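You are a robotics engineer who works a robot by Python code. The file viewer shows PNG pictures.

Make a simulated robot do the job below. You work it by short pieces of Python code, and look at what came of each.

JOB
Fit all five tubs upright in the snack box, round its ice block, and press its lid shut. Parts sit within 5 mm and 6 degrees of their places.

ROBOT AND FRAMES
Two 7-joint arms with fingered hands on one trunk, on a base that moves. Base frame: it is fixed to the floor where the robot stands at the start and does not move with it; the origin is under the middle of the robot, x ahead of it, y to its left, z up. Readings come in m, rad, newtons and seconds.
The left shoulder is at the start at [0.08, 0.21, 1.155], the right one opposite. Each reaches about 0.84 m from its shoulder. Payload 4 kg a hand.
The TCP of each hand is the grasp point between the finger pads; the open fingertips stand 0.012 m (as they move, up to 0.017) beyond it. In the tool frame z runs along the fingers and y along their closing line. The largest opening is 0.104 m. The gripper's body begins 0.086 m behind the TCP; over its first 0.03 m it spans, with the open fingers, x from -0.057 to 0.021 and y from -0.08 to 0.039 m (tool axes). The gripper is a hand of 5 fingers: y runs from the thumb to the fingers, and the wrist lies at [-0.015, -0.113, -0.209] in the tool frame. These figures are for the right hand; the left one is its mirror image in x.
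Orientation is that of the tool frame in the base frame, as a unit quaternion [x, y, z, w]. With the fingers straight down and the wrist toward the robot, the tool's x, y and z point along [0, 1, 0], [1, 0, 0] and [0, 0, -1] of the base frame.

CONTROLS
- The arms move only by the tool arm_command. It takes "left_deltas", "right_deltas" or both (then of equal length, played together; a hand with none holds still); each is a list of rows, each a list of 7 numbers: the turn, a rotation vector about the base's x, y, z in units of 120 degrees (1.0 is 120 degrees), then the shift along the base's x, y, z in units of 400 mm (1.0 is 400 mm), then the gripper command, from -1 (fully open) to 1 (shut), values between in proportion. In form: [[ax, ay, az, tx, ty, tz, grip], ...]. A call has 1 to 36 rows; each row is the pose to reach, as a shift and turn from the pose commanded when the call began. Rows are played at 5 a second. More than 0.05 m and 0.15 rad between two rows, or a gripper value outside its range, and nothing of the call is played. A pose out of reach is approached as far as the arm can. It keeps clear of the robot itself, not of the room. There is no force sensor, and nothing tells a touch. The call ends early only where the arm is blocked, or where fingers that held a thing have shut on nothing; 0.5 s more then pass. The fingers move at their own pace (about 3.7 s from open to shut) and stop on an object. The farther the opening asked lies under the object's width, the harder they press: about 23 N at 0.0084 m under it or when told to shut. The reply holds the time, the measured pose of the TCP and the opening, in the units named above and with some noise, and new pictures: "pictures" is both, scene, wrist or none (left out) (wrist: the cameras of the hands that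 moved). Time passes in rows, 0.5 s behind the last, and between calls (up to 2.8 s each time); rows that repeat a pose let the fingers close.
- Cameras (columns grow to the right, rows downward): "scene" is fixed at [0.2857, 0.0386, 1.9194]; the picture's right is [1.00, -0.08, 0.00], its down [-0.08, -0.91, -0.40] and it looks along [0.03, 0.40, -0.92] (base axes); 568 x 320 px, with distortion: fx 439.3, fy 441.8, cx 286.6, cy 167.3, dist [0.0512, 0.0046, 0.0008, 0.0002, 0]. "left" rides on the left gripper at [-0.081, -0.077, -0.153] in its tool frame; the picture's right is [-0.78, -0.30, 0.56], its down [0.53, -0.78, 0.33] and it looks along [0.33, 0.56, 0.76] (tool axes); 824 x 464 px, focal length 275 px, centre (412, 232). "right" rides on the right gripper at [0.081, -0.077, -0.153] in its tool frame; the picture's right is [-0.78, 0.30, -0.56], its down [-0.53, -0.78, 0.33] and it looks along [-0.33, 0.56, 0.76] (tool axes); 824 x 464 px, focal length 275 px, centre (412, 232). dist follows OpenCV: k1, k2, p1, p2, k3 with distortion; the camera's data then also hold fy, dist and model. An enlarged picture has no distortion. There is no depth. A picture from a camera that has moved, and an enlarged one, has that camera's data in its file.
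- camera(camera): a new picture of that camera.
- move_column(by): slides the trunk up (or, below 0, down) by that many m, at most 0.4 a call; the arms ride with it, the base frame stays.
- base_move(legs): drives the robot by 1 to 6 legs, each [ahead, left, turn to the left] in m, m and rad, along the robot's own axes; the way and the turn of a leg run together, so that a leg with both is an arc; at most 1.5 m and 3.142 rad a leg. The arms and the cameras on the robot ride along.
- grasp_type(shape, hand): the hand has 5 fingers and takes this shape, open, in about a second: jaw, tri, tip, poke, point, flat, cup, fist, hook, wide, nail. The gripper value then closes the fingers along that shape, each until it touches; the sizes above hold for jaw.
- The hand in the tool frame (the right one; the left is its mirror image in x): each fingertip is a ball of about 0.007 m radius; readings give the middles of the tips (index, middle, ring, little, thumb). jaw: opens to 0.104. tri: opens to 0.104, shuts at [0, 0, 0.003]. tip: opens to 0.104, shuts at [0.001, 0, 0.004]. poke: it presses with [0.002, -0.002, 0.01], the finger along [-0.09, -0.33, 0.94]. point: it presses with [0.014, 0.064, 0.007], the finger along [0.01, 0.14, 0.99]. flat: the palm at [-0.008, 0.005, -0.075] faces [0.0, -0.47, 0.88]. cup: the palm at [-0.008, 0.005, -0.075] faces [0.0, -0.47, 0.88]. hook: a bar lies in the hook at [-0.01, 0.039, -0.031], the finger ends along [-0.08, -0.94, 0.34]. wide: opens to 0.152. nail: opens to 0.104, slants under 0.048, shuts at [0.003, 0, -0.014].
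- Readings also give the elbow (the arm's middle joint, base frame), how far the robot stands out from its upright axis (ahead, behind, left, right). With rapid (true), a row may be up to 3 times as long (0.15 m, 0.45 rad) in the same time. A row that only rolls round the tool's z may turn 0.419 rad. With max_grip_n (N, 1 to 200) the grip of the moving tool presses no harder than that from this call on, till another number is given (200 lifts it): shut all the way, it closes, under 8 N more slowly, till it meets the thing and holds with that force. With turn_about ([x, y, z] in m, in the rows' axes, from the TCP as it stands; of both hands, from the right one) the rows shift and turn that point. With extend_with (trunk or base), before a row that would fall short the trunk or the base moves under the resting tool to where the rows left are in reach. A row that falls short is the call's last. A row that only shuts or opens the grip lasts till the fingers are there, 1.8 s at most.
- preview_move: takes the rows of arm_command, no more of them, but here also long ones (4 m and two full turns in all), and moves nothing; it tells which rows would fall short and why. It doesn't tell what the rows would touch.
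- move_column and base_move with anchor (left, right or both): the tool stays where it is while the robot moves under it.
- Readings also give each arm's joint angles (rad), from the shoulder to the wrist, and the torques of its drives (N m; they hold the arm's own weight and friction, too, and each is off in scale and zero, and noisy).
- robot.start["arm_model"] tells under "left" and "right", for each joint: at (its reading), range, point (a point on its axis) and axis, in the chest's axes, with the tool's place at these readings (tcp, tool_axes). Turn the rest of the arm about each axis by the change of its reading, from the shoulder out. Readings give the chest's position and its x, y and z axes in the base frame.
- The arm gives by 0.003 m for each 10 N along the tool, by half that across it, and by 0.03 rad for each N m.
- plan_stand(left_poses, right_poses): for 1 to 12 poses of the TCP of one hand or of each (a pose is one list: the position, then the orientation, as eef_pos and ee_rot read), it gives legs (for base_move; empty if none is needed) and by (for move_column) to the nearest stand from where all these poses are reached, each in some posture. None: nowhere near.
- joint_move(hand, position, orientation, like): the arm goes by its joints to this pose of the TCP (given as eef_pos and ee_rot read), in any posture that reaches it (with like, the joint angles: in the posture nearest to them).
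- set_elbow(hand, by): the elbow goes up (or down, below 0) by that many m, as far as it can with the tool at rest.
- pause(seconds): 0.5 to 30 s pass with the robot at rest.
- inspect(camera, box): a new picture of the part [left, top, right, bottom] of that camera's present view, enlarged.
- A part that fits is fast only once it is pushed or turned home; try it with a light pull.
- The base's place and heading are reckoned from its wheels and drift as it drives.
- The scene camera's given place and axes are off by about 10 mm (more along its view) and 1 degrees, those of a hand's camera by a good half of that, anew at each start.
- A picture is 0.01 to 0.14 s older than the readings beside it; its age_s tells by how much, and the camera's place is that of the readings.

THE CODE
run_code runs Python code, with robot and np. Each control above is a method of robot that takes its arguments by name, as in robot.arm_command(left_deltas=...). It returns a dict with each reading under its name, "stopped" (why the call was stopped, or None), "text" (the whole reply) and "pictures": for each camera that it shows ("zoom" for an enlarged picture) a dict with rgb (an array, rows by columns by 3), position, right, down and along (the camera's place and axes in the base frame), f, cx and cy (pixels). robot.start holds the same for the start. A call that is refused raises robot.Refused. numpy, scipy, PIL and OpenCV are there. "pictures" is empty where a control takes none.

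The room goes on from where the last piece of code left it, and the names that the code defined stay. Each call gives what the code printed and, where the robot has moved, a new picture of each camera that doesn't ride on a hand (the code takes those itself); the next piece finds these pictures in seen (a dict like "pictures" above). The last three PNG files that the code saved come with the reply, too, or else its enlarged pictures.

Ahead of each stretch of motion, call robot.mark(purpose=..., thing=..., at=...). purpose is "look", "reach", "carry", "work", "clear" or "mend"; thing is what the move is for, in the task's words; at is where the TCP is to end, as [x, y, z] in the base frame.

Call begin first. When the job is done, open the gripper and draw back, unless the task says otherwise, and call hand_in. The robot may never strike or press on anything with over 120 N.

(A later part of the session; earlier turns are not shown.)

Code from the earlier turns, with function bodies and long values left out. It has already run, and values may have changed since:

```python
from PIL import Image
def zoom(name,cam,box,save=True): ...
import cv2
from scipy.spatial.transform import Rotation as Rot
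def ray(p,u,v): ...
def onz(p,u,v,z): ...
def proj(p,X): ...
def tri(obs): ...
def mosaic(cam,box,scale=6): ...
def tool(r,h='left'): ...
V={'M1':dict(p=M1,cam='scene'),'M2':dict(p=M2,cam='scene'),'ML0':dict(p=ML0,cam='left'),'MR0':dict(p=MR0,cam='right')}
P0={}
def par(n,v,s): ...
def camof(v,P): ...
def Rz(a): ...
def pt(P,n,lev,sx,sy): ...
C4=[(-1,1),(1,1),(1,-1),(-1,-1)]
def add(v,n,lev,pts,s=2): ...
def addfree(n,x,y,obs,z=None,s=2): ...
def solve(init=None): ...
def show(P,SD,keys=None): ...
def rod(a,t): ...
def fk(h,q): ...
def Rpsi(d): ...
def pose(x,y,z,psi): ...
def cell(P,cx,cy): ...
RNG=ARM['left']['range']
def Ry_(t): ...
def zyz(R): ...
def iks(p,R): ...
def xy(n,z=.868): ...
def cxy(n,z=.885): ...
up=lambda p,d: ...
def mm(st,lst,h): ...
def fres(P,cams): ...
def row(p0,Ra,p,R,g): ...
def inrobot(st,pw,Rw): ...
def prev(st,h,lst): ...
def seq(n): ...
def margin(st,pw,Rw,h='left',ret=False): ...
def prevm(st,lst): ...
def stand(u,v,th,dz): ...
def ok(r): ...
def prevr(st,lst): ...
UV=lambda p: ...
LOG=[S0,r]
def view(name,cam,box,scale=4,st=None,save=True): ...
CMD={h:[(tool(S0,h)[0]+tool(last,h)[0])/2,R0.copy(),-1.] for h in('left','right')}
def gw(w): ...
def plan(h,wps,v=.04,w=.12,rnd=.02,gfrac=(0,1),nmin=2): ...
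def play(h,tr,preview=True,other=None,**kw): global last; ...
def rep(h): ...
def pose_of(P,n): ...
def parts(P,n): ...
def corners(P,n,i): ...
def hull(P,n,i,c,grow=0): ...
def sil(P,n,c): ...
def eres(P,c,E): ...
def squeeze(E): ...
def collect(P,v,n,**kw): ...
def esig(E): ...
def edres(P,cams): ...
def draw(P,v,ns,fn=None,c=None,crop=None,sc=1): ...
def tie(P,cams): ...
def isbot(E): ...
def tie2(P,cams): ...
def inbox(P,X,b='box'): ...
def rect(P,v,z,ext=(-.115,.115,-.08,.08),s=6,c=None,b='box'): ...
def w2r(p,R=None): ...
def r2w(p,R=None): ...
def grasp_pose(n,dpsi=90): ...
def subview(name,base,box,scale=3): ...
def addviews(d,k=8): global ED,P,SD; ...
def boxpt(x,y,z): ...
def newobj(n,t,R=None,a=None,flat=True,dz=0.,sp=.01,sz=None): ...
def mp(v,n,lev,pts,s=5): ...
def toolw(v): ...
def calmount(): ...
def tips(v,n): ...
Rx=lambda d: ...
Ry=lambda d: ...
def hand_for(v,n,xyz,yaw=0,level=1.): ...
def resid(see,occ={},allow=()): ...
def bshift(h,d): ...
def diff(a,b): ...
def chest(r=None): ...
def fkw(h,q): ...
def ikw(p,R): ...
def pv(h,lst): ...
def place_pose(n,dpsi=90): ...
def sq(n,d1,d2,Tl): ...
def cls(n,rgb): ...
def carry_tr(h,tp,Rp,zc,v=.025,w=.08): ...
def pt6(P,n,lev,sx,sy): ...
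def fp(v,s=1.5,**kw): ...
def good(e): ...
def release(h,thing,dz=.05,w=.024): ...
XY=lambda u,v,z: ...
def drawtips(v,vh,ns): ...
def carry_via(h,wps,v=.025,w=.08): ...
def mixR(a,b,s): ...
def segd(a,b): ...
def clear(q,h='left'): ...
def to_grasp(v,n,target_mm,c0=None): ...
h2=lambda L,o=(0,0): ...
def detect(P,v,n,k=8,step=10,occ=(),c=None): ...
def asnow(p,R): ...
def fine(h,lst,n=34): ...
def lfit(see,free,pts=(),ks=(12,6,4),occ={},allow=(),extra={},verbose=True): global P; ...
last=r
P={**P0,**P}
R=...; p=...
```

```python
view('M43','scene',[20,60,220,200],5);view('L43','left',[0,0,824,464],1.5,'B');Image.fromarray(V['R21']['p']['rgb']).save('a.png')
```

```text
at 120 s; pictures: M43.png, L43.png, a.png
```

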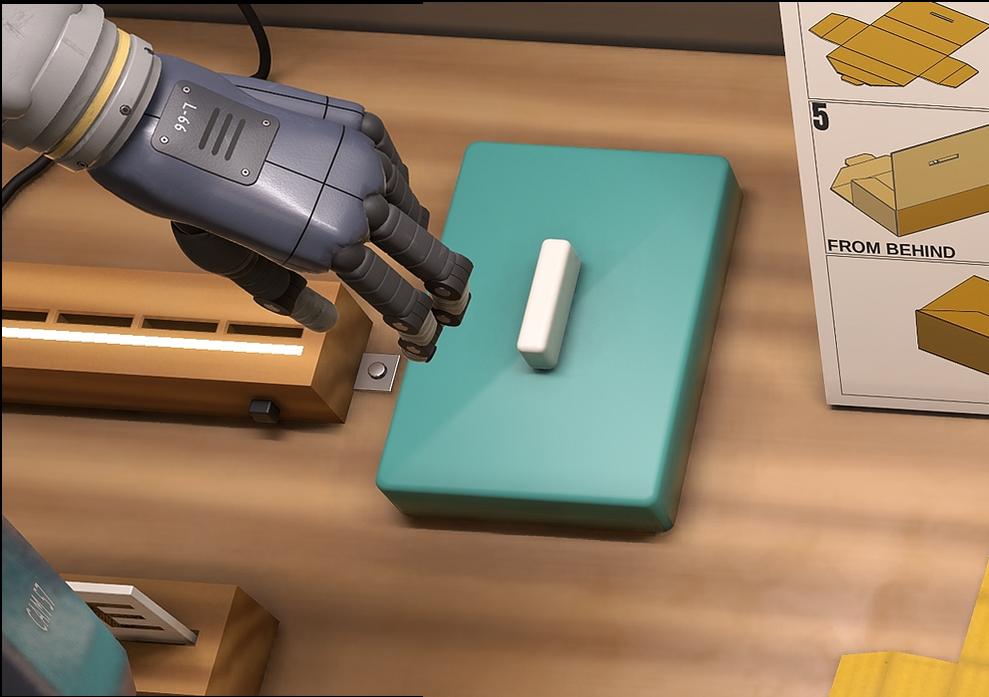

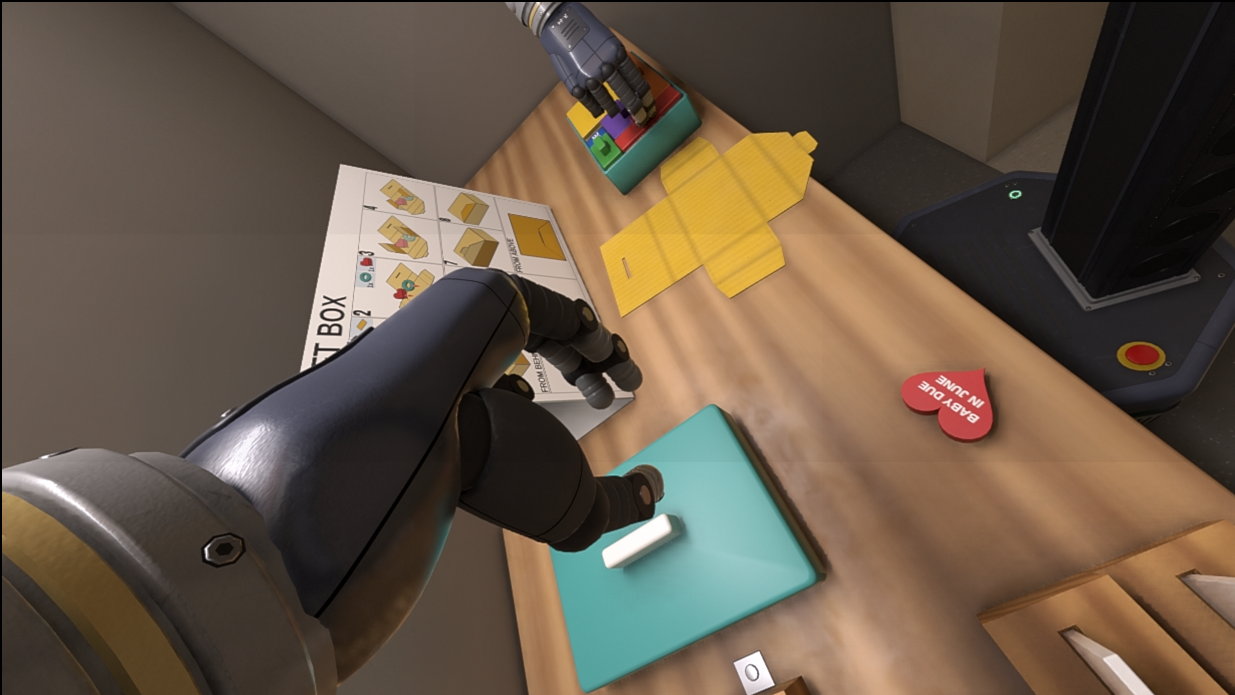

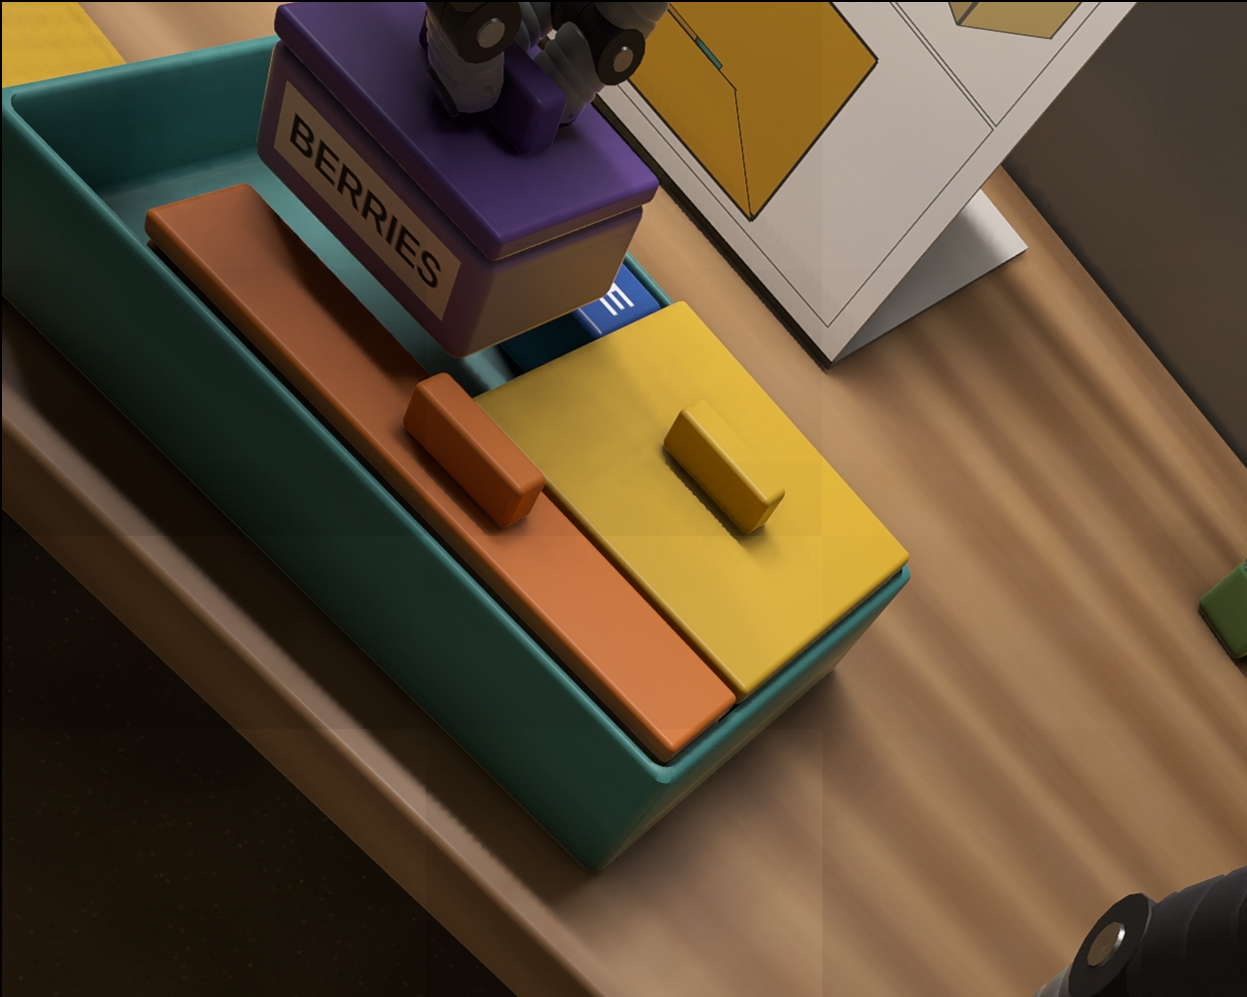

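```python
def Rphi(f): return Rpsi(f-10.3)
zl=P['zt']+P['hlid']+.0135
gp,gR=w2r([P['lid1_x'],P['lid1_y'],zl],Rpsi(np.degrees(P['lid1_a'])-90)@Rx(-3))
print(gp,gR.round(3),UV(r2w(gp)))
pp,pR=w2r(boxpt(0,0,.039+P['hlid']+.0135),Rpsi(np.degrees(P['box_a'])+90)@Rx(-3))
for nm,(p,R) in dict(pick=(gp,gR),place=(pp,pR),hover=(up(pp,.045),pR),now=CMD['left'][:2]).items():
    q,E=ikw(p,R);ok=((q>RNG[:,0])&(q<RNG[:,1])).all(1);print(nm,ok.sum())
    for a,e in list(zip(q[ok],E[ok]))[::max(1,ok.sum()//12)]: print('  ',a.round(2),UV(e).round(3))
wp=[(gp,gR,0),(up(gp,.06),gR,0),(*w2r(XY(-.17,.52,.97),Rphi(25)@Rx(-3)),0),(*w2r(XY(0,.443,.97),Rphi(65)@Rx(-3)),0),(up(pp,.05),pR,0),(pp,pR,0)]
tr=plan('left',wp,v=.035,w=.1);print(len(tr))
print(pv('left',[(p,R) for p,R,g in tr]))
```

```text
[-0.078   0.6826  0.8708] [[ 0.172  0.984  0.052]
 [ 0.985 -0.172 -0.009]
 [ 0.     0.052 -0.999]] [-0.1944  0.6605  0.8708]
pick 88
   [ 0.93  0.82 -0.73  0.61 -1.93  1.51  1.26] [-0.272  0.381  1.13 ]
   [ 1.05  1.02 -1.5   0.61 -1.23  1.29  1.26] [-0.326  0.393  1.186]
   [ 0.99  1.23 -2.18  0.61 -0.48  1.13  1.11] [-0.331  0.432  1.254]
   [0.45 1.27 2.34 0.61 1.61 1.41 0.66] [-0.164  0.507  1.269]
   [0.35 1.07 1.67 0.61 2.31 1.61 0.74] [-0.129  0.482  1.203]
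   [ 0.6   0.77  0.31  0.61 -2.74  1.69  1.09] [-0.188  0.407  1.116]
   [ 0.9   0.8  -0.61  0.61 -2.03  1.54  1.25] [-0.262  0.382  1.125]
   [ 1.05  0.99 -1.4   0.61  1.81 -1.32 -1.87] [-0.321  0.389  1.177]
   [ 1.01  1.2  -2.08  0.61  2.55 -1.14 -2.  ] [-0.334  0.425  1.245]
   [ 0.41  1.22  2.15  0.61 -1.33 -1.47 -2.47] [-0.149  0.503  1.252]
   [ 0.35  1.01  1.47  0.61 -0.63 -1.65 -2.35] [-0.128  0.47   1.183]
   [ 0.48  0.82  0.69  0.61  0.09 -1.71 -2.14] [-0.161  0.424  1.128]
   [ 0.78  0.76 -0.22  0.61  0.81 -1.61 -1.95] [-0.23   0.389  1.115]
place 105
   [-1.4   0.89  1.03  0.77  1.72  1.12 -1.85] [0.081 0.166 1.149]
   [-1.03  0.74 -0.    0.77  2.45  1.39 -1.7 ] [0.042 0.257 1.11 ]
   [-0.6   1.12 -1.66  0.77 -2.53  1.41 -1.18] [0.064 0.396 1.217]
   [-0.75  1.4  -2.4   0.77 -1.8   1.16 -1.  ] [0.114 0.373 1.309]
   [-1.44  1.24  1.93  0.77  0.76  0.8  -1.72] [0.136 0.146 1.254]
   [-1.42  0.93  1.14  0.77  1.62  1.08 -1.86] [0.087 0.158 1.159]
   [-1.09  0.74  0.14  0.77 -0.78 -1.36  1.42] [0.045 0.244 1.111]
   [-0.69  0.86 -0.92  0.77 -0.04 -1.49  1.7 ] [0.037 0.347 1.141]
   [-0.61  1.16 -1.75  0.77  0.7  -1.39  2.  ] [0.069 0.398 1.229]
   [-0.78  1.42 -2.49  0.77  1.43 -1.12  2.15] [0.12  0.365 1.317]
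   [-1.46  1.08  1.56  0.77 -1.92 -0.93  1.31] [0.113 0.141 1.204]
   [ 1.84 -0.8  -2.47  0.77  2.    1.24 -1.82] [0.063 0.195 1.126]
   [ 1.77 -0.86 -2.22  0.77 -1.33 -1.16  1.3 ] [0.075 0.174 1.141]
   [ 1.72 -0.93 -2.    0.77 -1.52 -1.08  1.28] [0.087 0.158 1.159]
hover 105
   [-1.43  0.91  0.99  0.9   1.78  1.21 -1.97] [0.083 0.159 1.154]
   [-1.    0.75 -0.07  0.9   2.51  1.51 -1.77] [0.044 0.265 1.113]
   [-0.55  1.22 -1.69  0.9  -2.45  1.5  -1.18] [0.063 0.414 1.244]
   [-0.72  1.53 -2.42  0.9  -1.73  1.19 -0.99] [0.112 0.38  1.349]
   [-1.48  1.35  1.96  0.9   0.74  0.8  -1.81] [0.142 0.132 1.288]
   [-1.48  0.99  1.2   0.9   1.6   1.12 -1.98] [0.096 0.141 1.176]
   [-1.13  0.76  0.21  0.9  -0.82 -1.45  1.31] [0.051 0.235 1.115]
   [-0.67  0.88 -0.87  0.9  -0.07 -1.61  1.63] [0.037 0.352 1.144]
   [-0.55  1.22 -1.69  0.9   0.69 -1.5   1.97] [0.063 0.414 1.244]
   [-0.72  1.53 -2.42  0.9   1.41 -1.19  2.15] [0.112 0.38  1.349]
   [-1.52  1.22  1.69  0.9  -2.05 -0.9   1.22] [0.126 0.124 1.245]
   [ 1.74 -0.88 -2.27  0.9   1.87  1.26 -1.95] [0.077 0.169 1.144]
   [ 1.71 -0.91 -2.16  0.9  -1.36 -1.21  1.18] [0.083 0.159 1.154]
   [ 1.68 -0.95 -2.05  0.9  -1.45 -1.17  1.17] [0.089 0.149 1.165]
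now 70
   [ 1.35  0.73 -0.85  1.5  -1.82  1.96  1.73] [-0.311  0.303  1.112]
   [ 1.55  1.05 -1.37  1.5  -1.43  1.61  1.75] [-0.39   0.285  1.191]
   [ 1.56  1.4  -1.75  1.5  -1.03  1.27  1.63] [-0.427  0.297  1.298]
   [ 1.43  1.73 -2.14  1.5  -0.53  1.02  1.35] [-0.411  0.335  1.404]
   [0.34 1.93 2.47 1.5  1.23 1.43 0.29] [-0.133  0.493  1.465]
   [0.11 1.65 2.03 1.5  1.62 1.78 0.24] [-0.06   0.505  1.378]
   [ 1.41  0.78 -0.97  1.5   1.4  -1.89 -1.4 ] [-0.329  0.297  1.125]
   [ 1.56  1.12 -1.45  1.5   1.79 -1.54 -1.41] [-0.401  0.285  1.211]
   [ 1.54  1.47 -1.83  1.5   2.2  -1.21 -1.55] [-0.428  0.303  1.32 ]
   [ 1.38  1.79 -2.22  1.5   2.73 -0.99 -1.86] [-0.402  0.345  1.423]
   [ 0.18  1.77  2.2   1.5  -1.68 -1.64 -2.9 ] [-0.085  0.504  1.417]
   [ 0.04  1.45  1.8   1.5  -1.28 -1.99 -2.86] [-0.038  0.498  1.313]
   [-1.61 -0.98  1.86  1.5  -1.51  1.68  1.76] [-0.377  0.286  1.173]
   [-1.68 -0.84  2.06  1.5   1.48 -1.82 -1.39] [-0.346  0.292  1.139]
33
left hand would fall short: row 6, 7, 8, 9, 30, 31, 32, 33 (row 6: joint 1 at its end (1 is at the shoulder); short by 0.031 m and 0.017 rad; the last pose is in reach with the trunk moved by -0.25 m; with extend_with the robot looks for a place from which the rows are in reach)
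at 120 s; pictures: scene
```

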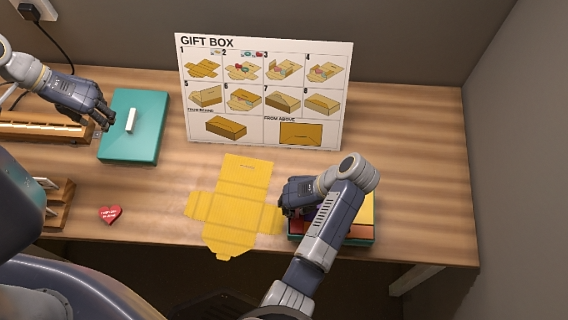

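```python
c0,R,_=CMD['right']
kp,kR=w2r(XY(.575,.31,.935),Rphi(105))
robot.mark(purpose='clear',thing='ginger tub',at=kp.tolist())
CMD['right'][2]=gw(.02)
tr=[(c0,R,gw(.02))]+plan('right',[(up(c0,.042),R,gw(.022)),(kp,kR,gw(.034))],v=.03,w=.12,rnd=.015)
print(len(tr),[(round((t[0]-c0)[2],3),round(np.linalg.norm((t[0]-c0)[:2]),3)) for t in tr[:6]])
r=play('right',tr)
view('R44','right',[0,0,824,464],1.5,'B');view('M44','scene',[265,170,395,260],6)
```

```text
16 [(np.float64(0.0), np.float64(0.0)), (np.float64(0.01), np.float64(0.0)), (np.float64(0.029), np.float64(0.0)), (np.float64(0.042), np.float64(0.016)), (np.float64(0.043), np.float64(0.045)), (np.float64(0.043), np.float64(0.073))]
right t 125.3 cmd [0.6192 0.2043 0.935 ] err mm [-1.6 -0.7 -0.8] deg [0.   0.   0.12] w 0.0324 
  q [0.372, 0.464, 0.794, 1.426, 0.328, -1.831, -1.613] tq [1.22, 8.72, -0.45, 5.02, 0.77, 0.1, -0.04] elb [0.3512, 0.1231, 1.0699] chest [0.0467, 0.0692, 1.3458]
at 125 s; pictures: scene, R44.png, M44.png
```

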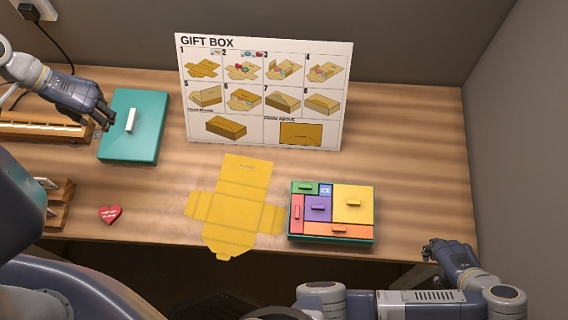

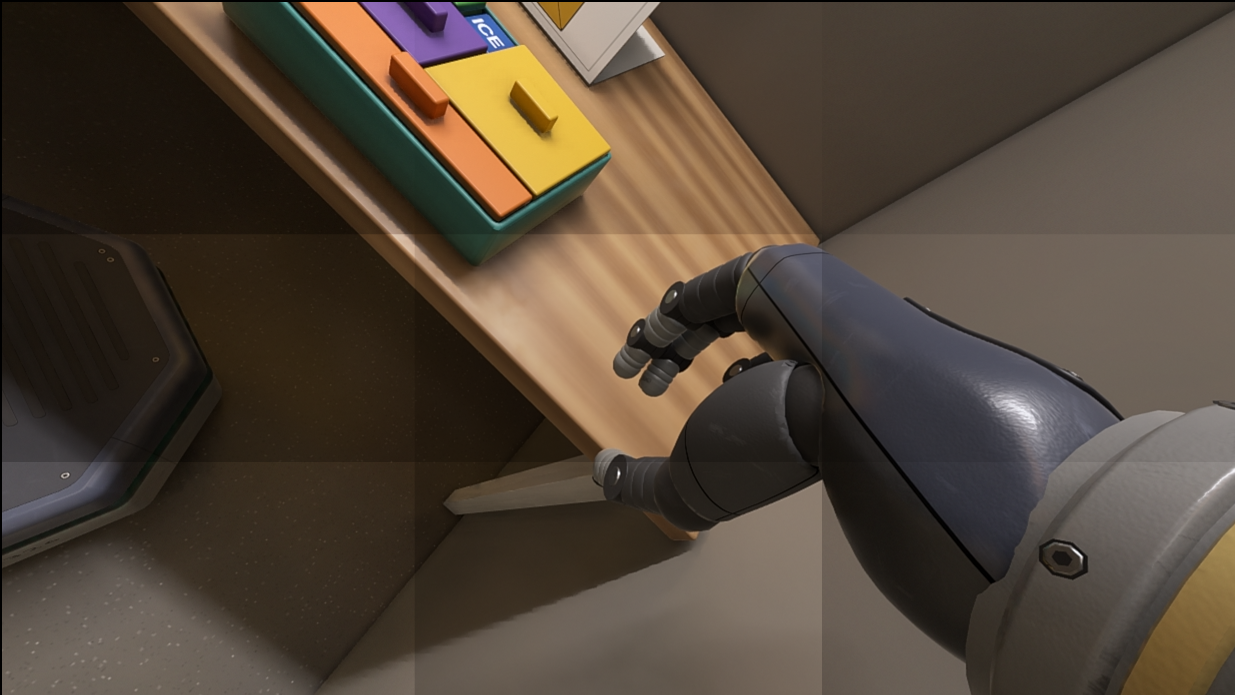

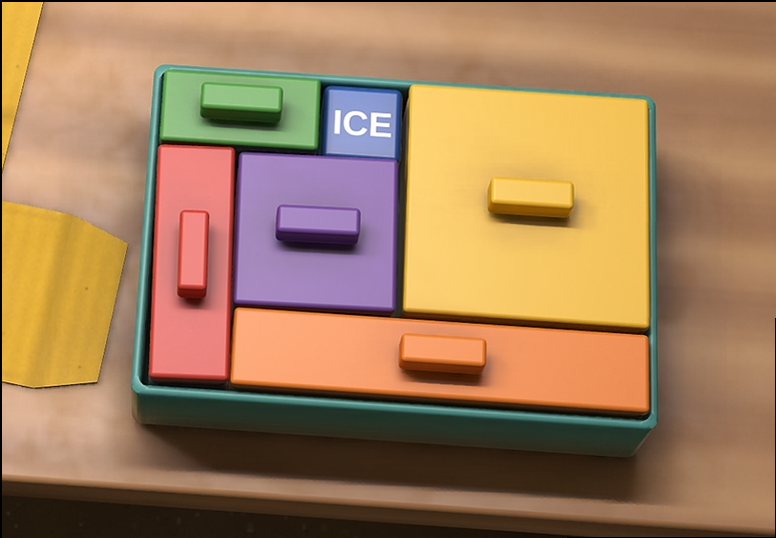

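```python
b0=np.array([0.0444,0.067,0])
def virt(p,R,dl,dx=0,dy=0,dz=0):
    Q=Rz(-dl);return b0+Q@(p-b0-[dx,dy,dz]),Q@R
def chain(dl,dx=0,dy=0,dz=0,z=.96,vv=.46):
    wp=[(up(gp,.03),gR),(gp,gR),(up(gp,.06),gR),w2r(XY(-.17,.54,z),Rphi(25)@Rx(-3)),w2r(XY(0,vv,z),Rphi(65)@Rx(-3)),(up(pp,.05),pR),(pp,pR)]
    wp=[(*virt(p,R,dl,dx,dy,dz),0) for p,R in wp]
    tr=plan('left',wp,v=.035,w=.1)
    return len(tr),pv('left',[(p,R) for p,R,g in tr[:36]])
for a in [(0,),(-.1,),(-.15,),(-.2,),(-.3,),(0,0,0,-.1),(0,0,0,-.15),(0,.03,.055,0)]: print(a,chain(*a))
```

```text
(0,) (33, 'left hand would fall short: row 5, 6, 7, 8, 9 (row 5: joint 1 at its end (1 is at the shoulder); short by 0.009 m and 0.0 rad; another posture of the arm reaches the last pose; with extend_with the robot looks for a place from which the rows are in reach)')
(-0.1,) (33, 'left hand would fall short: row 7 (row 7: joint 1 at its end (1 is at the shoulder); short by 0.005 m and 0.0 rad; another posture of the arm reaches the last pose; with extend_with the robot looks for a place from which the rows are in reach)')
(-0.15,) (33, 'every row is in reach')
(-0.2,) (33, 'every row is in reach')
(-0.3,) (34, 'every row is in reach')
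(0, 0, 0, -0.1) (31, 'left hand would fall short: row 4, 5, 6, 7 (row 4: joint 1, 2 at its end (1 is at the shoulder); short by 0.006 m and 0.0 rad; another posture of the arm reaches the last pose; with extend_with the robot looks for a place from which the rows are in reach)')
(0, 0, 0, -0.15) (31, 'left hand would fall short: row 4, 5, 6, 7, 18, 19, 20, 21, 22, 23, 24, 25, 26, 27, 28, 29, 30, 31 (row 4: joint 1, 2 at its end (1 is at the shoulder); short by 0.01 m and 0.0 rad; another posture of the arm reaches the last pose; with extend_with the robot looks for a place from which the rows are in reach)')
(0, 0.03, 0.055, 0) (32, 'left hand would fall short: row 32 (row 32: the arm would meet the other arm; short by 0.004 m and 0.0 rad; the last pose is in reach with the trunk moved by -0.05 m; with extend_with the robot looks for a place from which the rows are in reach)')
at 125 s; pictures: scene
```

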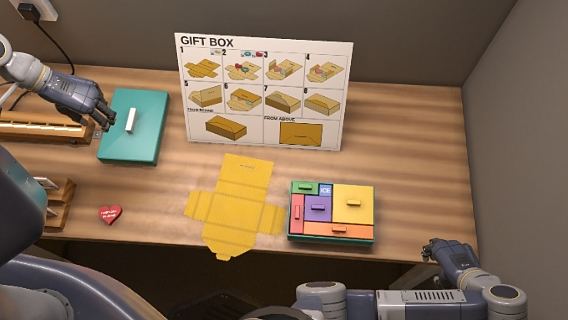

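```python
robot.mark(purpose='reach',thing='lid',at=gp.tolist())
before=last
r=robot.base_move(legs=[[0,0,-.22]],anchor='both');last=r;LOG.append(r)
print(r['text'])
for h in ['left','right']: rep(h)
```

```text
time_s: 127.6
left_eef_pos: [-0.0996, 0.5751, 1.0403]
left_ee_rot: [0.79, 0.613, 0.008, 0.017]
left_gripper_width: 0.0334
left_shape: tri
left_fingertips: [[-0.0089, 0.0237, 0.0047], [0.0088, 0.0237, 0.0041], [0.0247, -0.0069, -0.0549], [0.0359, -0.009, -0.0614], [-0.0003, -0.0254, 0.0038]]
left_joint angles: [-1.223, -0.993, 1.803, 1.56, 1.674, -1.73, -1.459]
left_joint torques: [-0.33, -9.45, 3.75, 2.75, 0.98, 0.17, -0.1]
left_elbow: [-0.2973, 0.3406, 1.1795]
right_eef_pos: [0.6176, 0.2034, 0.9342]
right_ee_rot: [-0.042, 0.999, 0.001, 0.001]
right_gripper_width: 0.0324
right_shape: tri
right_fingertips: [[0.0088, 0.024, 0.0043], [-0.0085, 0.0234, 0.0041], [-0.0254, -0.0073, -0.0552], [-0.0375, -0.0078, -0.0626], [-0.0003, -0.0236, 0.0036]]
right_joint angles: [0.124, 0.515, 0.712, 1.335, 0.326, -1.733, -1.518]
right_joint torques: [1.64, 10.48, 0.0, 4.39, 0.83, 0.12, -0.13]
right_elbow: [0.3483, 0.086, 1.0762]
trunk travel left (down, up): [-0.721, 0.119]
robot x, y, heading: [0.0434, 0.0666, 0.851]
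stands out: [0.54, 0.27, 0.618, 0.492]
chest position: [0.0467, 0.069, 1.3458]
chest axes: [[0.6607, 0.7507, -0.0016], [-0.7507, 0.6607, -0.0007], [0.0005, 0.0016, 1.0]]
left t 127.6 cmd [-0.0984  0.5769  1.04  ] err mm [-1.2 -1.8  0.3] deg [-0.36  0.5  -0.39] w 0.0334 
  q [-1.223, -0.993, 1.803, 1.56, 1.674, -1.73, -1.459] tq [-0.33, -9.45, 3.75, 2.75, 0.98, 0.17, -0.1] elb [-0.2973, 0.3406, 1.1795] chest [0.0467, 0.069, 1.3458]
right t 127.6 cmd [0.6192 0.2043 0.935 ] err mm [-1.6 -0.9 -0.8] deg [ 0.12 -0.11 -0.22] w 0.0324 
  q [0.124, 0.515, 0.712, 1.335, 0.326, -1.733, -1.518] tq [1.64, 10.48, 0.0, 4.39, 0.83, 0.12, -0.13] elb [0.3483, 0.086, 1.0762] chest [0.0467, 0.069, 1.3458]
at 128 s; pictures: scene
```

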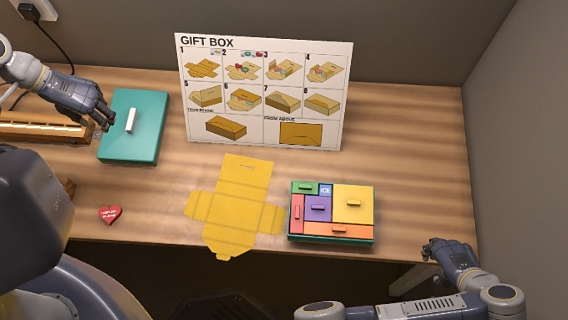

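```python
for k in 'xya': P['C_'+k]=P['B_'+k]
ST='C'
view('L45','left',[340,20,700,464],2.5,'C');view('R45','right',[130,0,470,190],3.5,'C');view('M45','scene',[80,75,190,180],6)
P={**P0,**P}
draw(P,'L45',['lid1','box']);draw(P,'R45',['box','yelB','oraB']);draw(P,'M45',['lid1'])
print({n:proj(camof(V['L45'],P),pt6(P,n,'tab',0,0))[0].round(1) for n in ['y1','y2','y3','y4','y5','y6','y7','y8','y9']})
print({n:proj(camof(V['L45'],P),pt6(P,n,'free',0,0))[0].round(1) for n in ['pc','pe','pf','pg']})
print({n:proj(camof(V['R45'],P),pt6(P,n,'free',0,0))[0].round(1) for n in ['pc','pe','pf','pg']})
```

```text
{'y1': array([245.9, 228.2]), 'y2': array([309.6, 177.9]), 'y3': array([145.1, 361.4]), 'y4': array([181.2, 479.2]), 'y5': array([258. , 275.9]), 'y6': array([345.9, 210.6]), 'y7': array([483.2, 281.7]), 'y8': array([360.9, 448.1]), 'y9': array([453.3, 392.4])}
{'pc': array([ 59.8, 292.6]), 'pe': array([ 60. , 317.1]), 'pf': array([ 54.1, 293.6]), 'pg': array([187.9, 601.1])}
{'pc': array([912.7, 200.9]), 'pe': array([847.9,  75. ]), 'pf': array([912.8, 169.6]), 'pg': array([ 161.8, -740.9])}
at 128 s; pictures: L45_o.png, R45_o.png, M45_o.png
```

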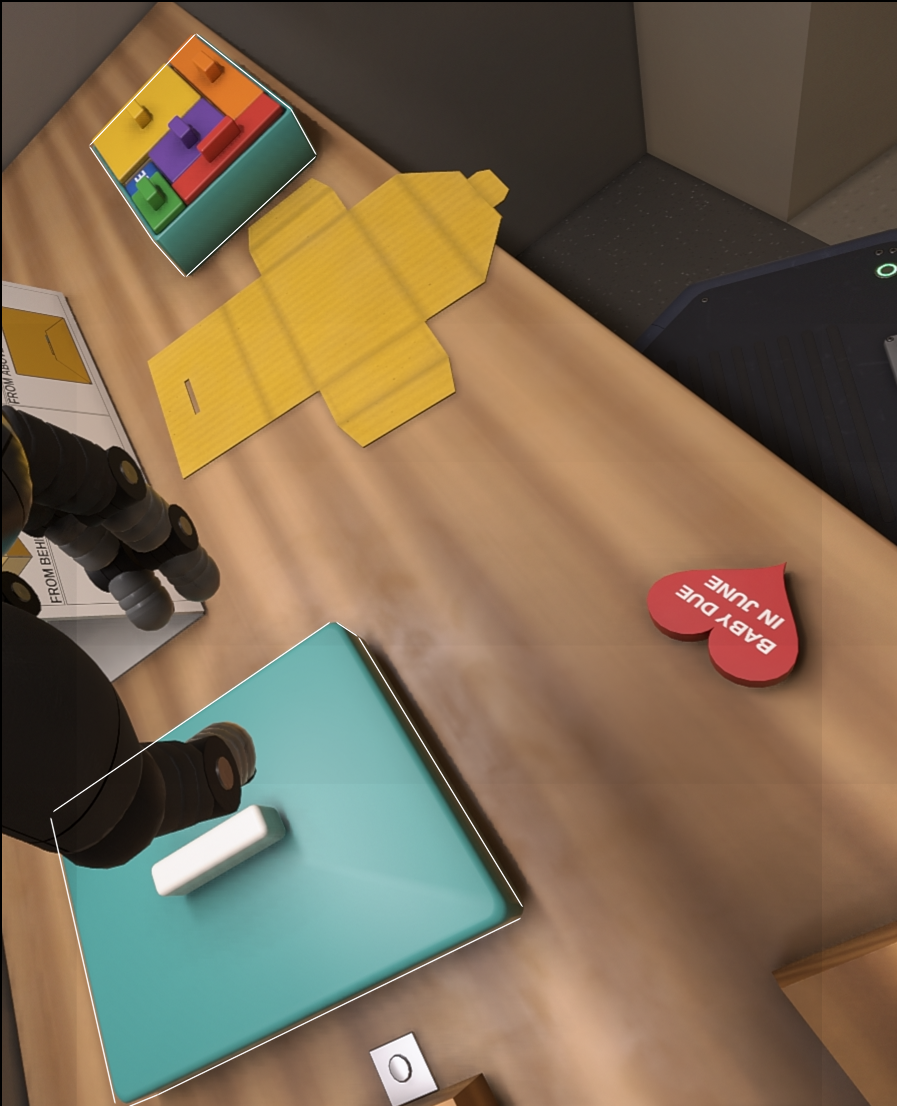

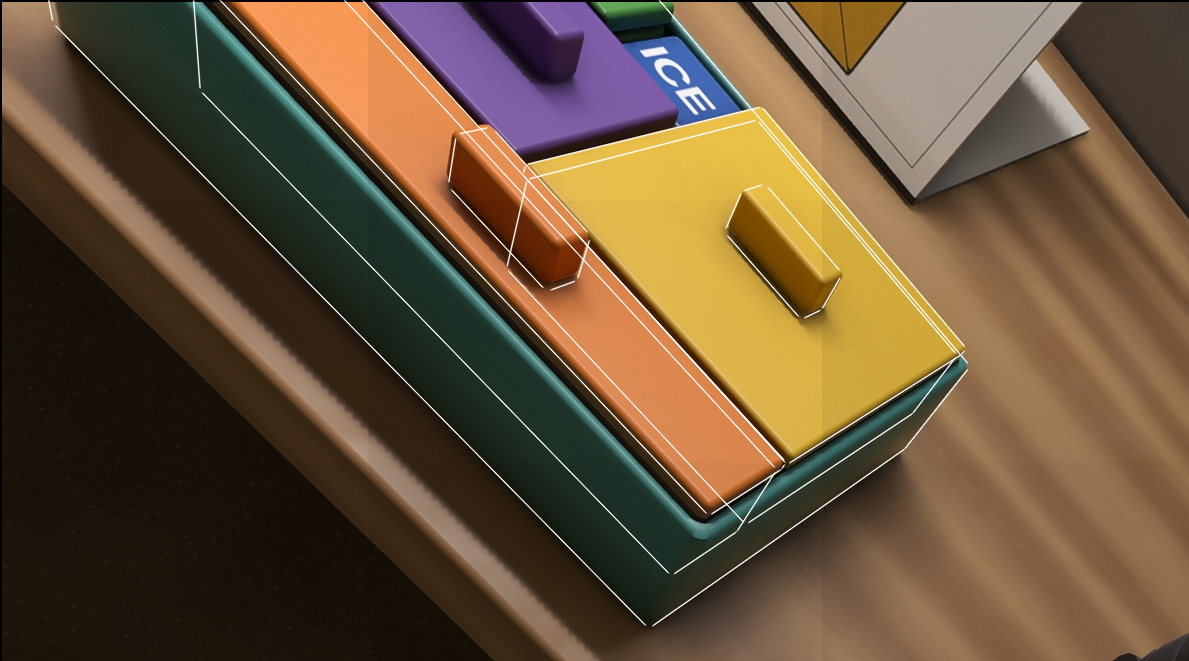

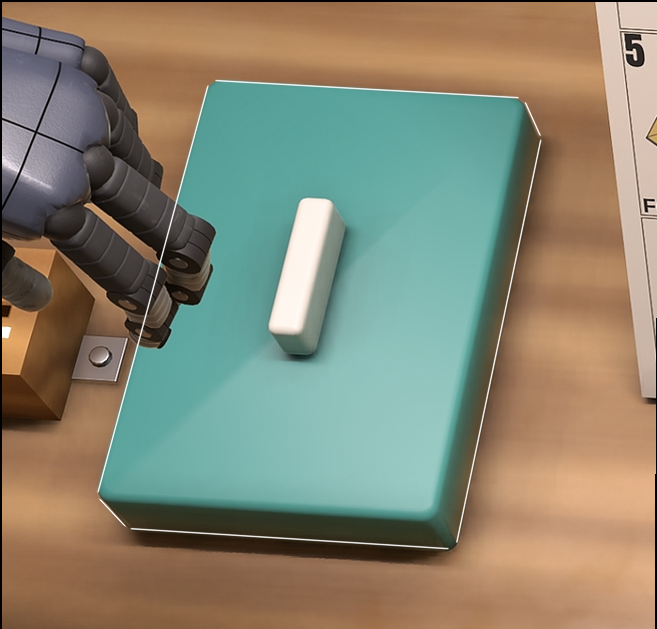

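```python
pts=fp('L45',y1=(249,228),y2=(313,178),y3=(148,362),y4=(184,479),y5=(262,275),y6=(349,210),y7=(486,282),y8=(363,447),y9=(455,392),s=2)+fp('R45',pe=(849,74),pf=(913,168),s=2)
ex={'C_x':(P['B_x'],.004),'C_y':(P['B_y'],.004),'C_a':(P['B_a'],.01)}
lfit({'L45':['lid1','box'],'R45':['box','yelB'],'M45':['lid1']},['lid1'],pts=pts,occ={'box':['redB','purB','oraB','greB','yelB']},extra=ex)
zl=P['zt']+P['hlid']+.011
gp,gR=w2r([P['lid1_x'],P['lid1_y'],zl],Rpsi(np.degrees(P['lid1_a'])-90)@Rx(-3))
pp,pR=w2r(boxpt(0,0,.039+P['hlid']+.011),Rpsi(np.degrees(P['box_a'])+90)@Rx(-3))
print(gp,chain(0))
tr=plan('left',[(up(gp,.05),gR,gw(.036)),(up(gp,.009),gR,gw(.036))],v=.03,rnd=.015)
print(len(tr),[((t[0]-gp)*1000).round().tolist() for t in tr])
```

```text
edges {('L45', 'lid1'): 2, ('L45', 'box'): 2, ('R45', 'box'): 1, ('R45', 'yelB'): 2, ('M45', 'lid1'): 2} rms 0.31
lid1 xy -0.0733 0.6848 in box mm [-548.27  214.84    0.  ] ± [0.23 0.27 0.01] yaw rel, rx, ry [90.02  0.    0.  ] ± [0.12 0.   0.  ]
 cam R45 [ 0.1 -0.4 -0.3] [-0.06 -0.05 -0.03]
 cam L45 [-0.2  0.5  0.9] [-0.01 -0.12  0.07]
C_x 0.3±1.2; C_y 2.1±1.3; C_a -0.28±0.11°
[-0.0771  0.6823  0.8683] (33, 'every row is in reach')
9 [[-20.0, -99.0, 164.0], [-18.0, -87.0, 150.0], [-14.0, -68.0, 128.0], [-10.0, -49.0, 106.0], [-6.0, -30.0, 85.0], [-2.0, -11.0, 63.0], [-0.0, -0.0, 38.0], [0.0, 0.0, 19.0], [0.0, 0.0, 9.0]]
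at 128 s; pictures: scene
```

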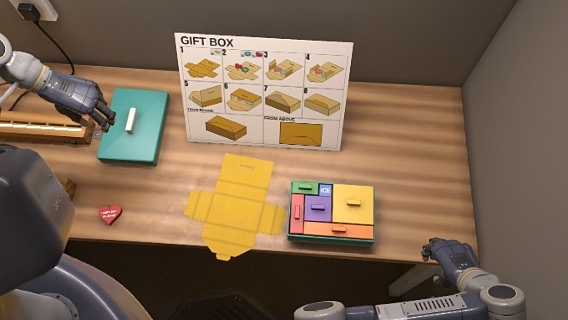

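```python
CMD['left'][0]=CMD['left'][0]+[-.0012,-.0014,0];CMD['left'][1]=mixR(CMD['left'][1],tool(last,'left')[1],.7)
CMD['right'][0]=CMD['right'][0]+[-.0016,-.0009,-.0005]
robot.mark(purpose='reach',thing='lid',at=gp.tolist())
tr=plan('left',[(up(gp,.05),gR,gw(.036)),(up(gp,.009),gR,gw(.036))],v=.03,rnd=.015)
r=play('left',tr)
view('L46','left',[330,100,760,464],2.5,'C');view('M46','scene',[80,75,190,180],6)
P={**P0,**P}
drawtips('L46','L46',['lid1']);drawtips('M46','L46',['lid1']);tips('L46','lid1')
```

```text
left t 130.6 cmd [-0.0771  0.6823  0.8773] err mm [0.9 1.1 1.8] deg [ 0.12  0.06 -0.3 ] w 0.0334 
  q [-1.698, -0.918, 1.829, 0.771, 1.634, -1.417, -1.857] tq [0.75, -11.4, 2.93, 3.31, 0.89, -0.21, -0.16] elb [-0.2274, 0.4303, 1.1592] chest [0.047, 0.0697, 1.3458]
TCP in lid1 [ 1.8 -0.9 54.5] tips [[-7.2, -24.8, 50.9], [10.5, -24.8, 51.6], [26.5, 8.7, 109.0], [37.7, 11.0, 115.4], [1.6, 24.3, 49.4]]
at 131 s; pictures: scene, M46.png, L46_o.png, M46_o.png
```

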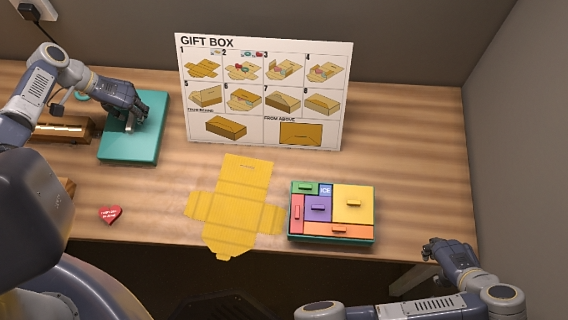

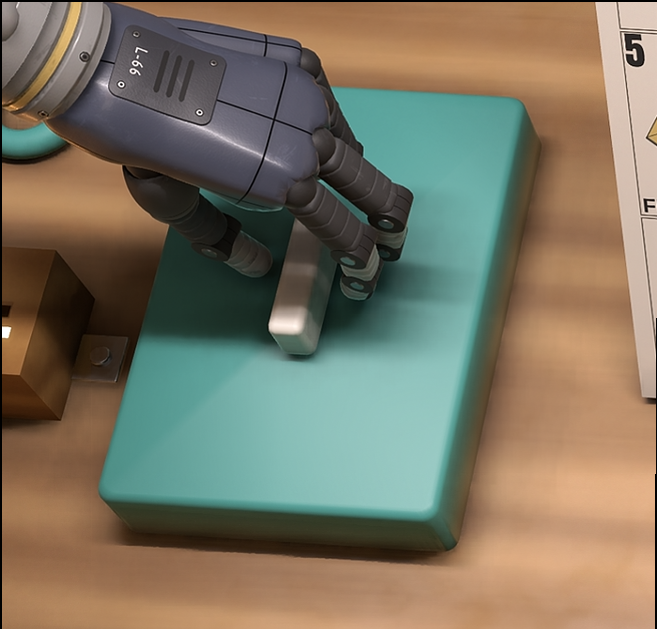

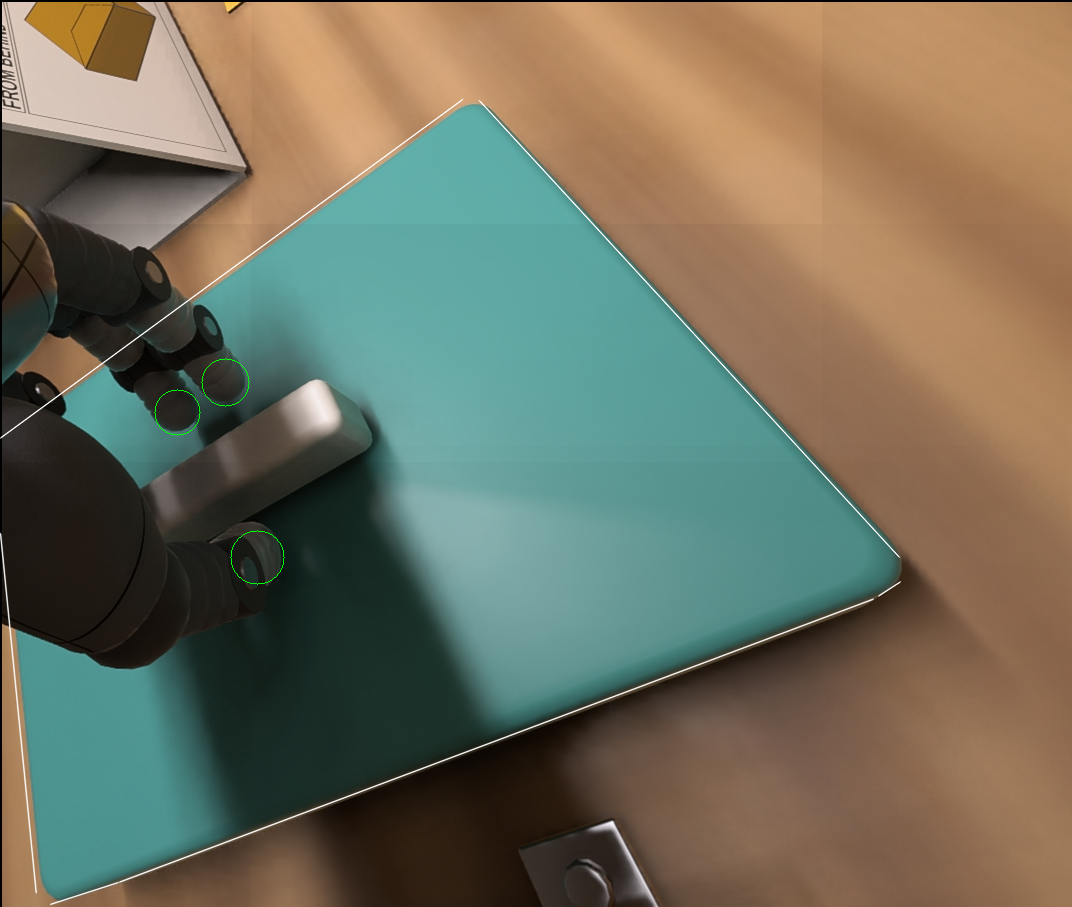

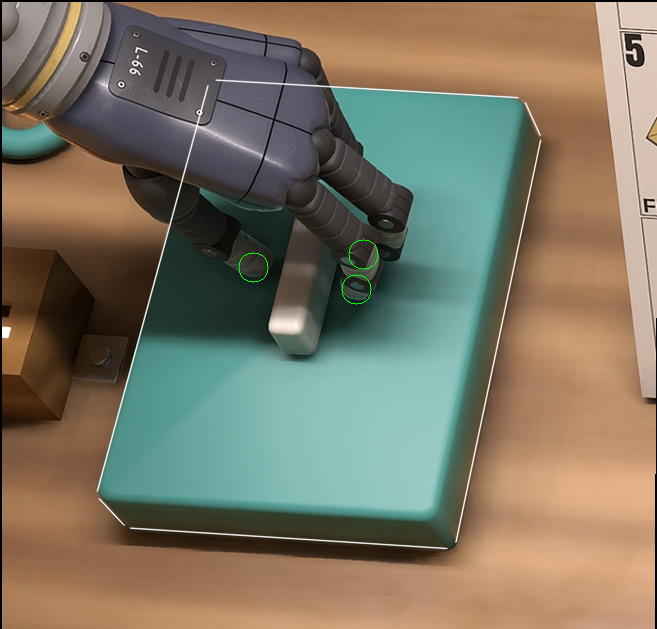

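```python
lfit({'L46':['lid1'],'M45':['lid1'],'L45':['lid1']},['lid1'],ks=(14,8,4))
drawtips('L46','L46',['lid1']);tips('L46','lid1');resid({'L46':['lid1']})
im=np.array(Image.open('L46_o.png'))
for lev in ['htop','hbot']:
    for c in C4:
        u=proj(camof(V['L46'],P),pt6(P,'lid1',lev,*c))[0];cv2.circle(im,(int(u[0]),int(u[1])),3,(255,0,0),-1)
Image.fromarray(im).save('L46_o.png')
```

```text
edges {('L46', 'lid1'): 3, ('M45', 'lid1'): 2, ('L45', 'lid1'): 2} rms 0.26
lid1 xy -0.0734 0.6847 in box mm [-548.33  214.78   -0.  ] ± [0.23 0.27 0.01] yaw rel, rx, ry [90.01  0.   -0.  ] ± [0.09 0.   0.  ]
 cam L46 [0.6 0.6 1.3] [ 0.02 -0.06 -0.01]
 cam L45 [0.3 0.4 0.5] [ 0.04 -0.04  0.01]
TCP in lid1 [ 2.7 -1.5 55.9] tips [[-6.3, -25.4, 52.4], [11.4, -25.5, 53.1], [27.3, 8.1, 110.4], [38.5, 10.4, 116.8], [2.5, 23.6, 50.8]]
L46 lid1 [(0, [1, 0, 1], [-0.4, 0.2]), (0, [0, -1, 1], [0.1, -0.1]), (0, [-1, 0, 1], [-0.2, 0.1])]
at 131 s; pictures: L46_o.png
```

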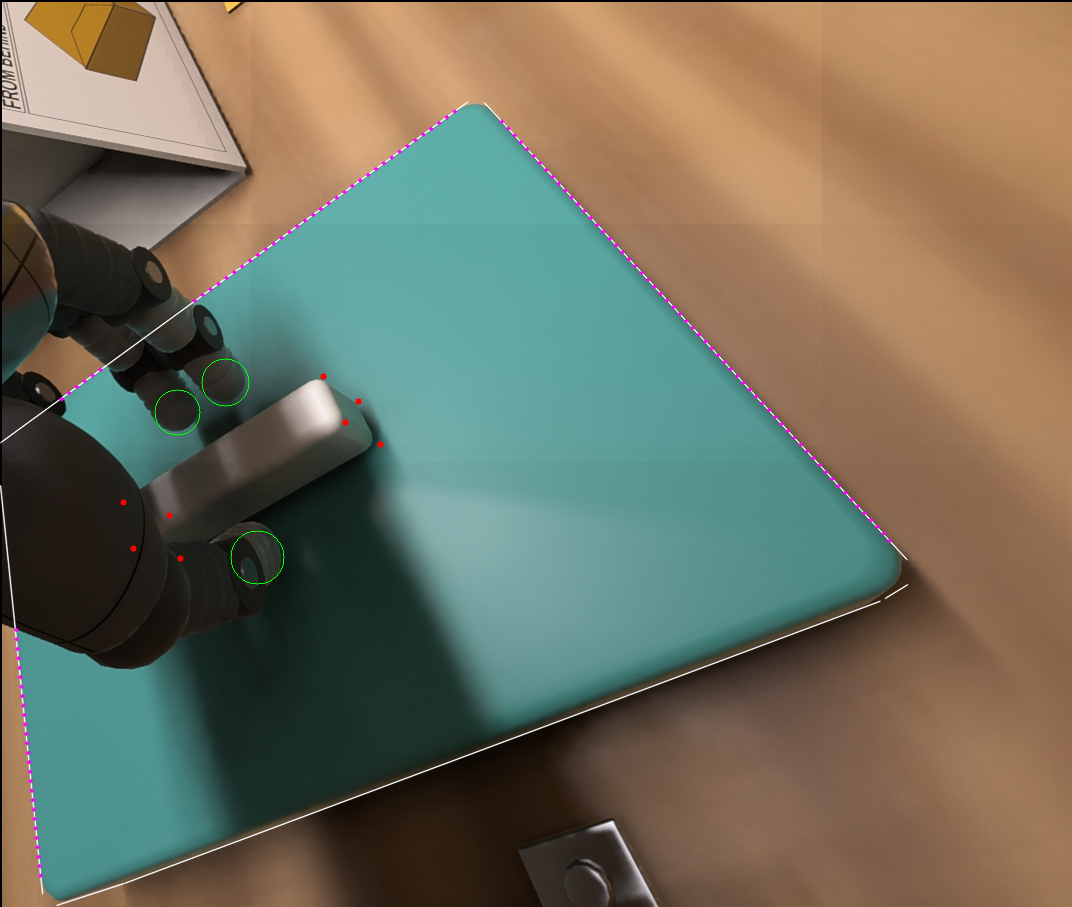

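```python
p=to_grasp('L46','lid1',[0,0,46.8]);R=CMD['left'][1];print((p-CMD['left'][0])*1000)
tr=plan('left',[(p,R,gw(.022))],v=.006)+[(p,R,1),(p,R,1)]
r=play('left',tr,max_grip_n=10)
view('L47','left',[330,100,760,464],2.5,'C');view('M47','scene',[80,75,190,180],6)
P={**P0,**P}
newobj('lid47',pose_of(P,'lid1')[0],a=P['lid1_a'])
lfit({'L47':['lid47'],'M47':['lid47']},['lid47'],ks=(14,8,4))
drawtips('L47','L47',['lid47']);drawtips('M47','L47',['lid47']);tips('L47','lid47')
```

```text
[-1.9903 -2.3505 -9.1091]
left t 133.3 cmd [-0.0791  0.6799  0.8682] err mm [-1.5  1.7 -0.3] deg [ 0.11  0.06 -0.13] w 0.0129 
  q [-1.698, -0.906, 1.827, 0.749, 1.632, -1.408, -1.883] tq [0.19, -12.54, 3.02, 3.68, 0.96, -0.14, -0.1] elb [-0.2264, 0.4255, 1.1593] chest [0.0469, 0.0696, 1.3458]
edges {('L47', 'lid47'): 2, ('M47', 'lid47'): 2} rms 0.09
lid47 xy -0.0744 0.685 in box mm [-549.39  214.9     0.  ] ± [0.25 0.27 0.01] yaw rel, rx, ry [89.94 -0.   -0.  ] ± [0.13 0.   0.  ]
 cam L47 [-0.1  0.7 -0.3] [0.01 0.01 0.02]
TCP in lid47 [-0.9  0.4 46.9] tips [[-9.3, -11.6, 43.5], [7.8, -12.5, 43.1], [23.1, 10.8, 108.7], [35.2, 12.3, 113.7], [-0.6, 14.4, 43.7]]
at 133 s; pictures: scene, M47.png, L47_o.png, M47_o.png
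```

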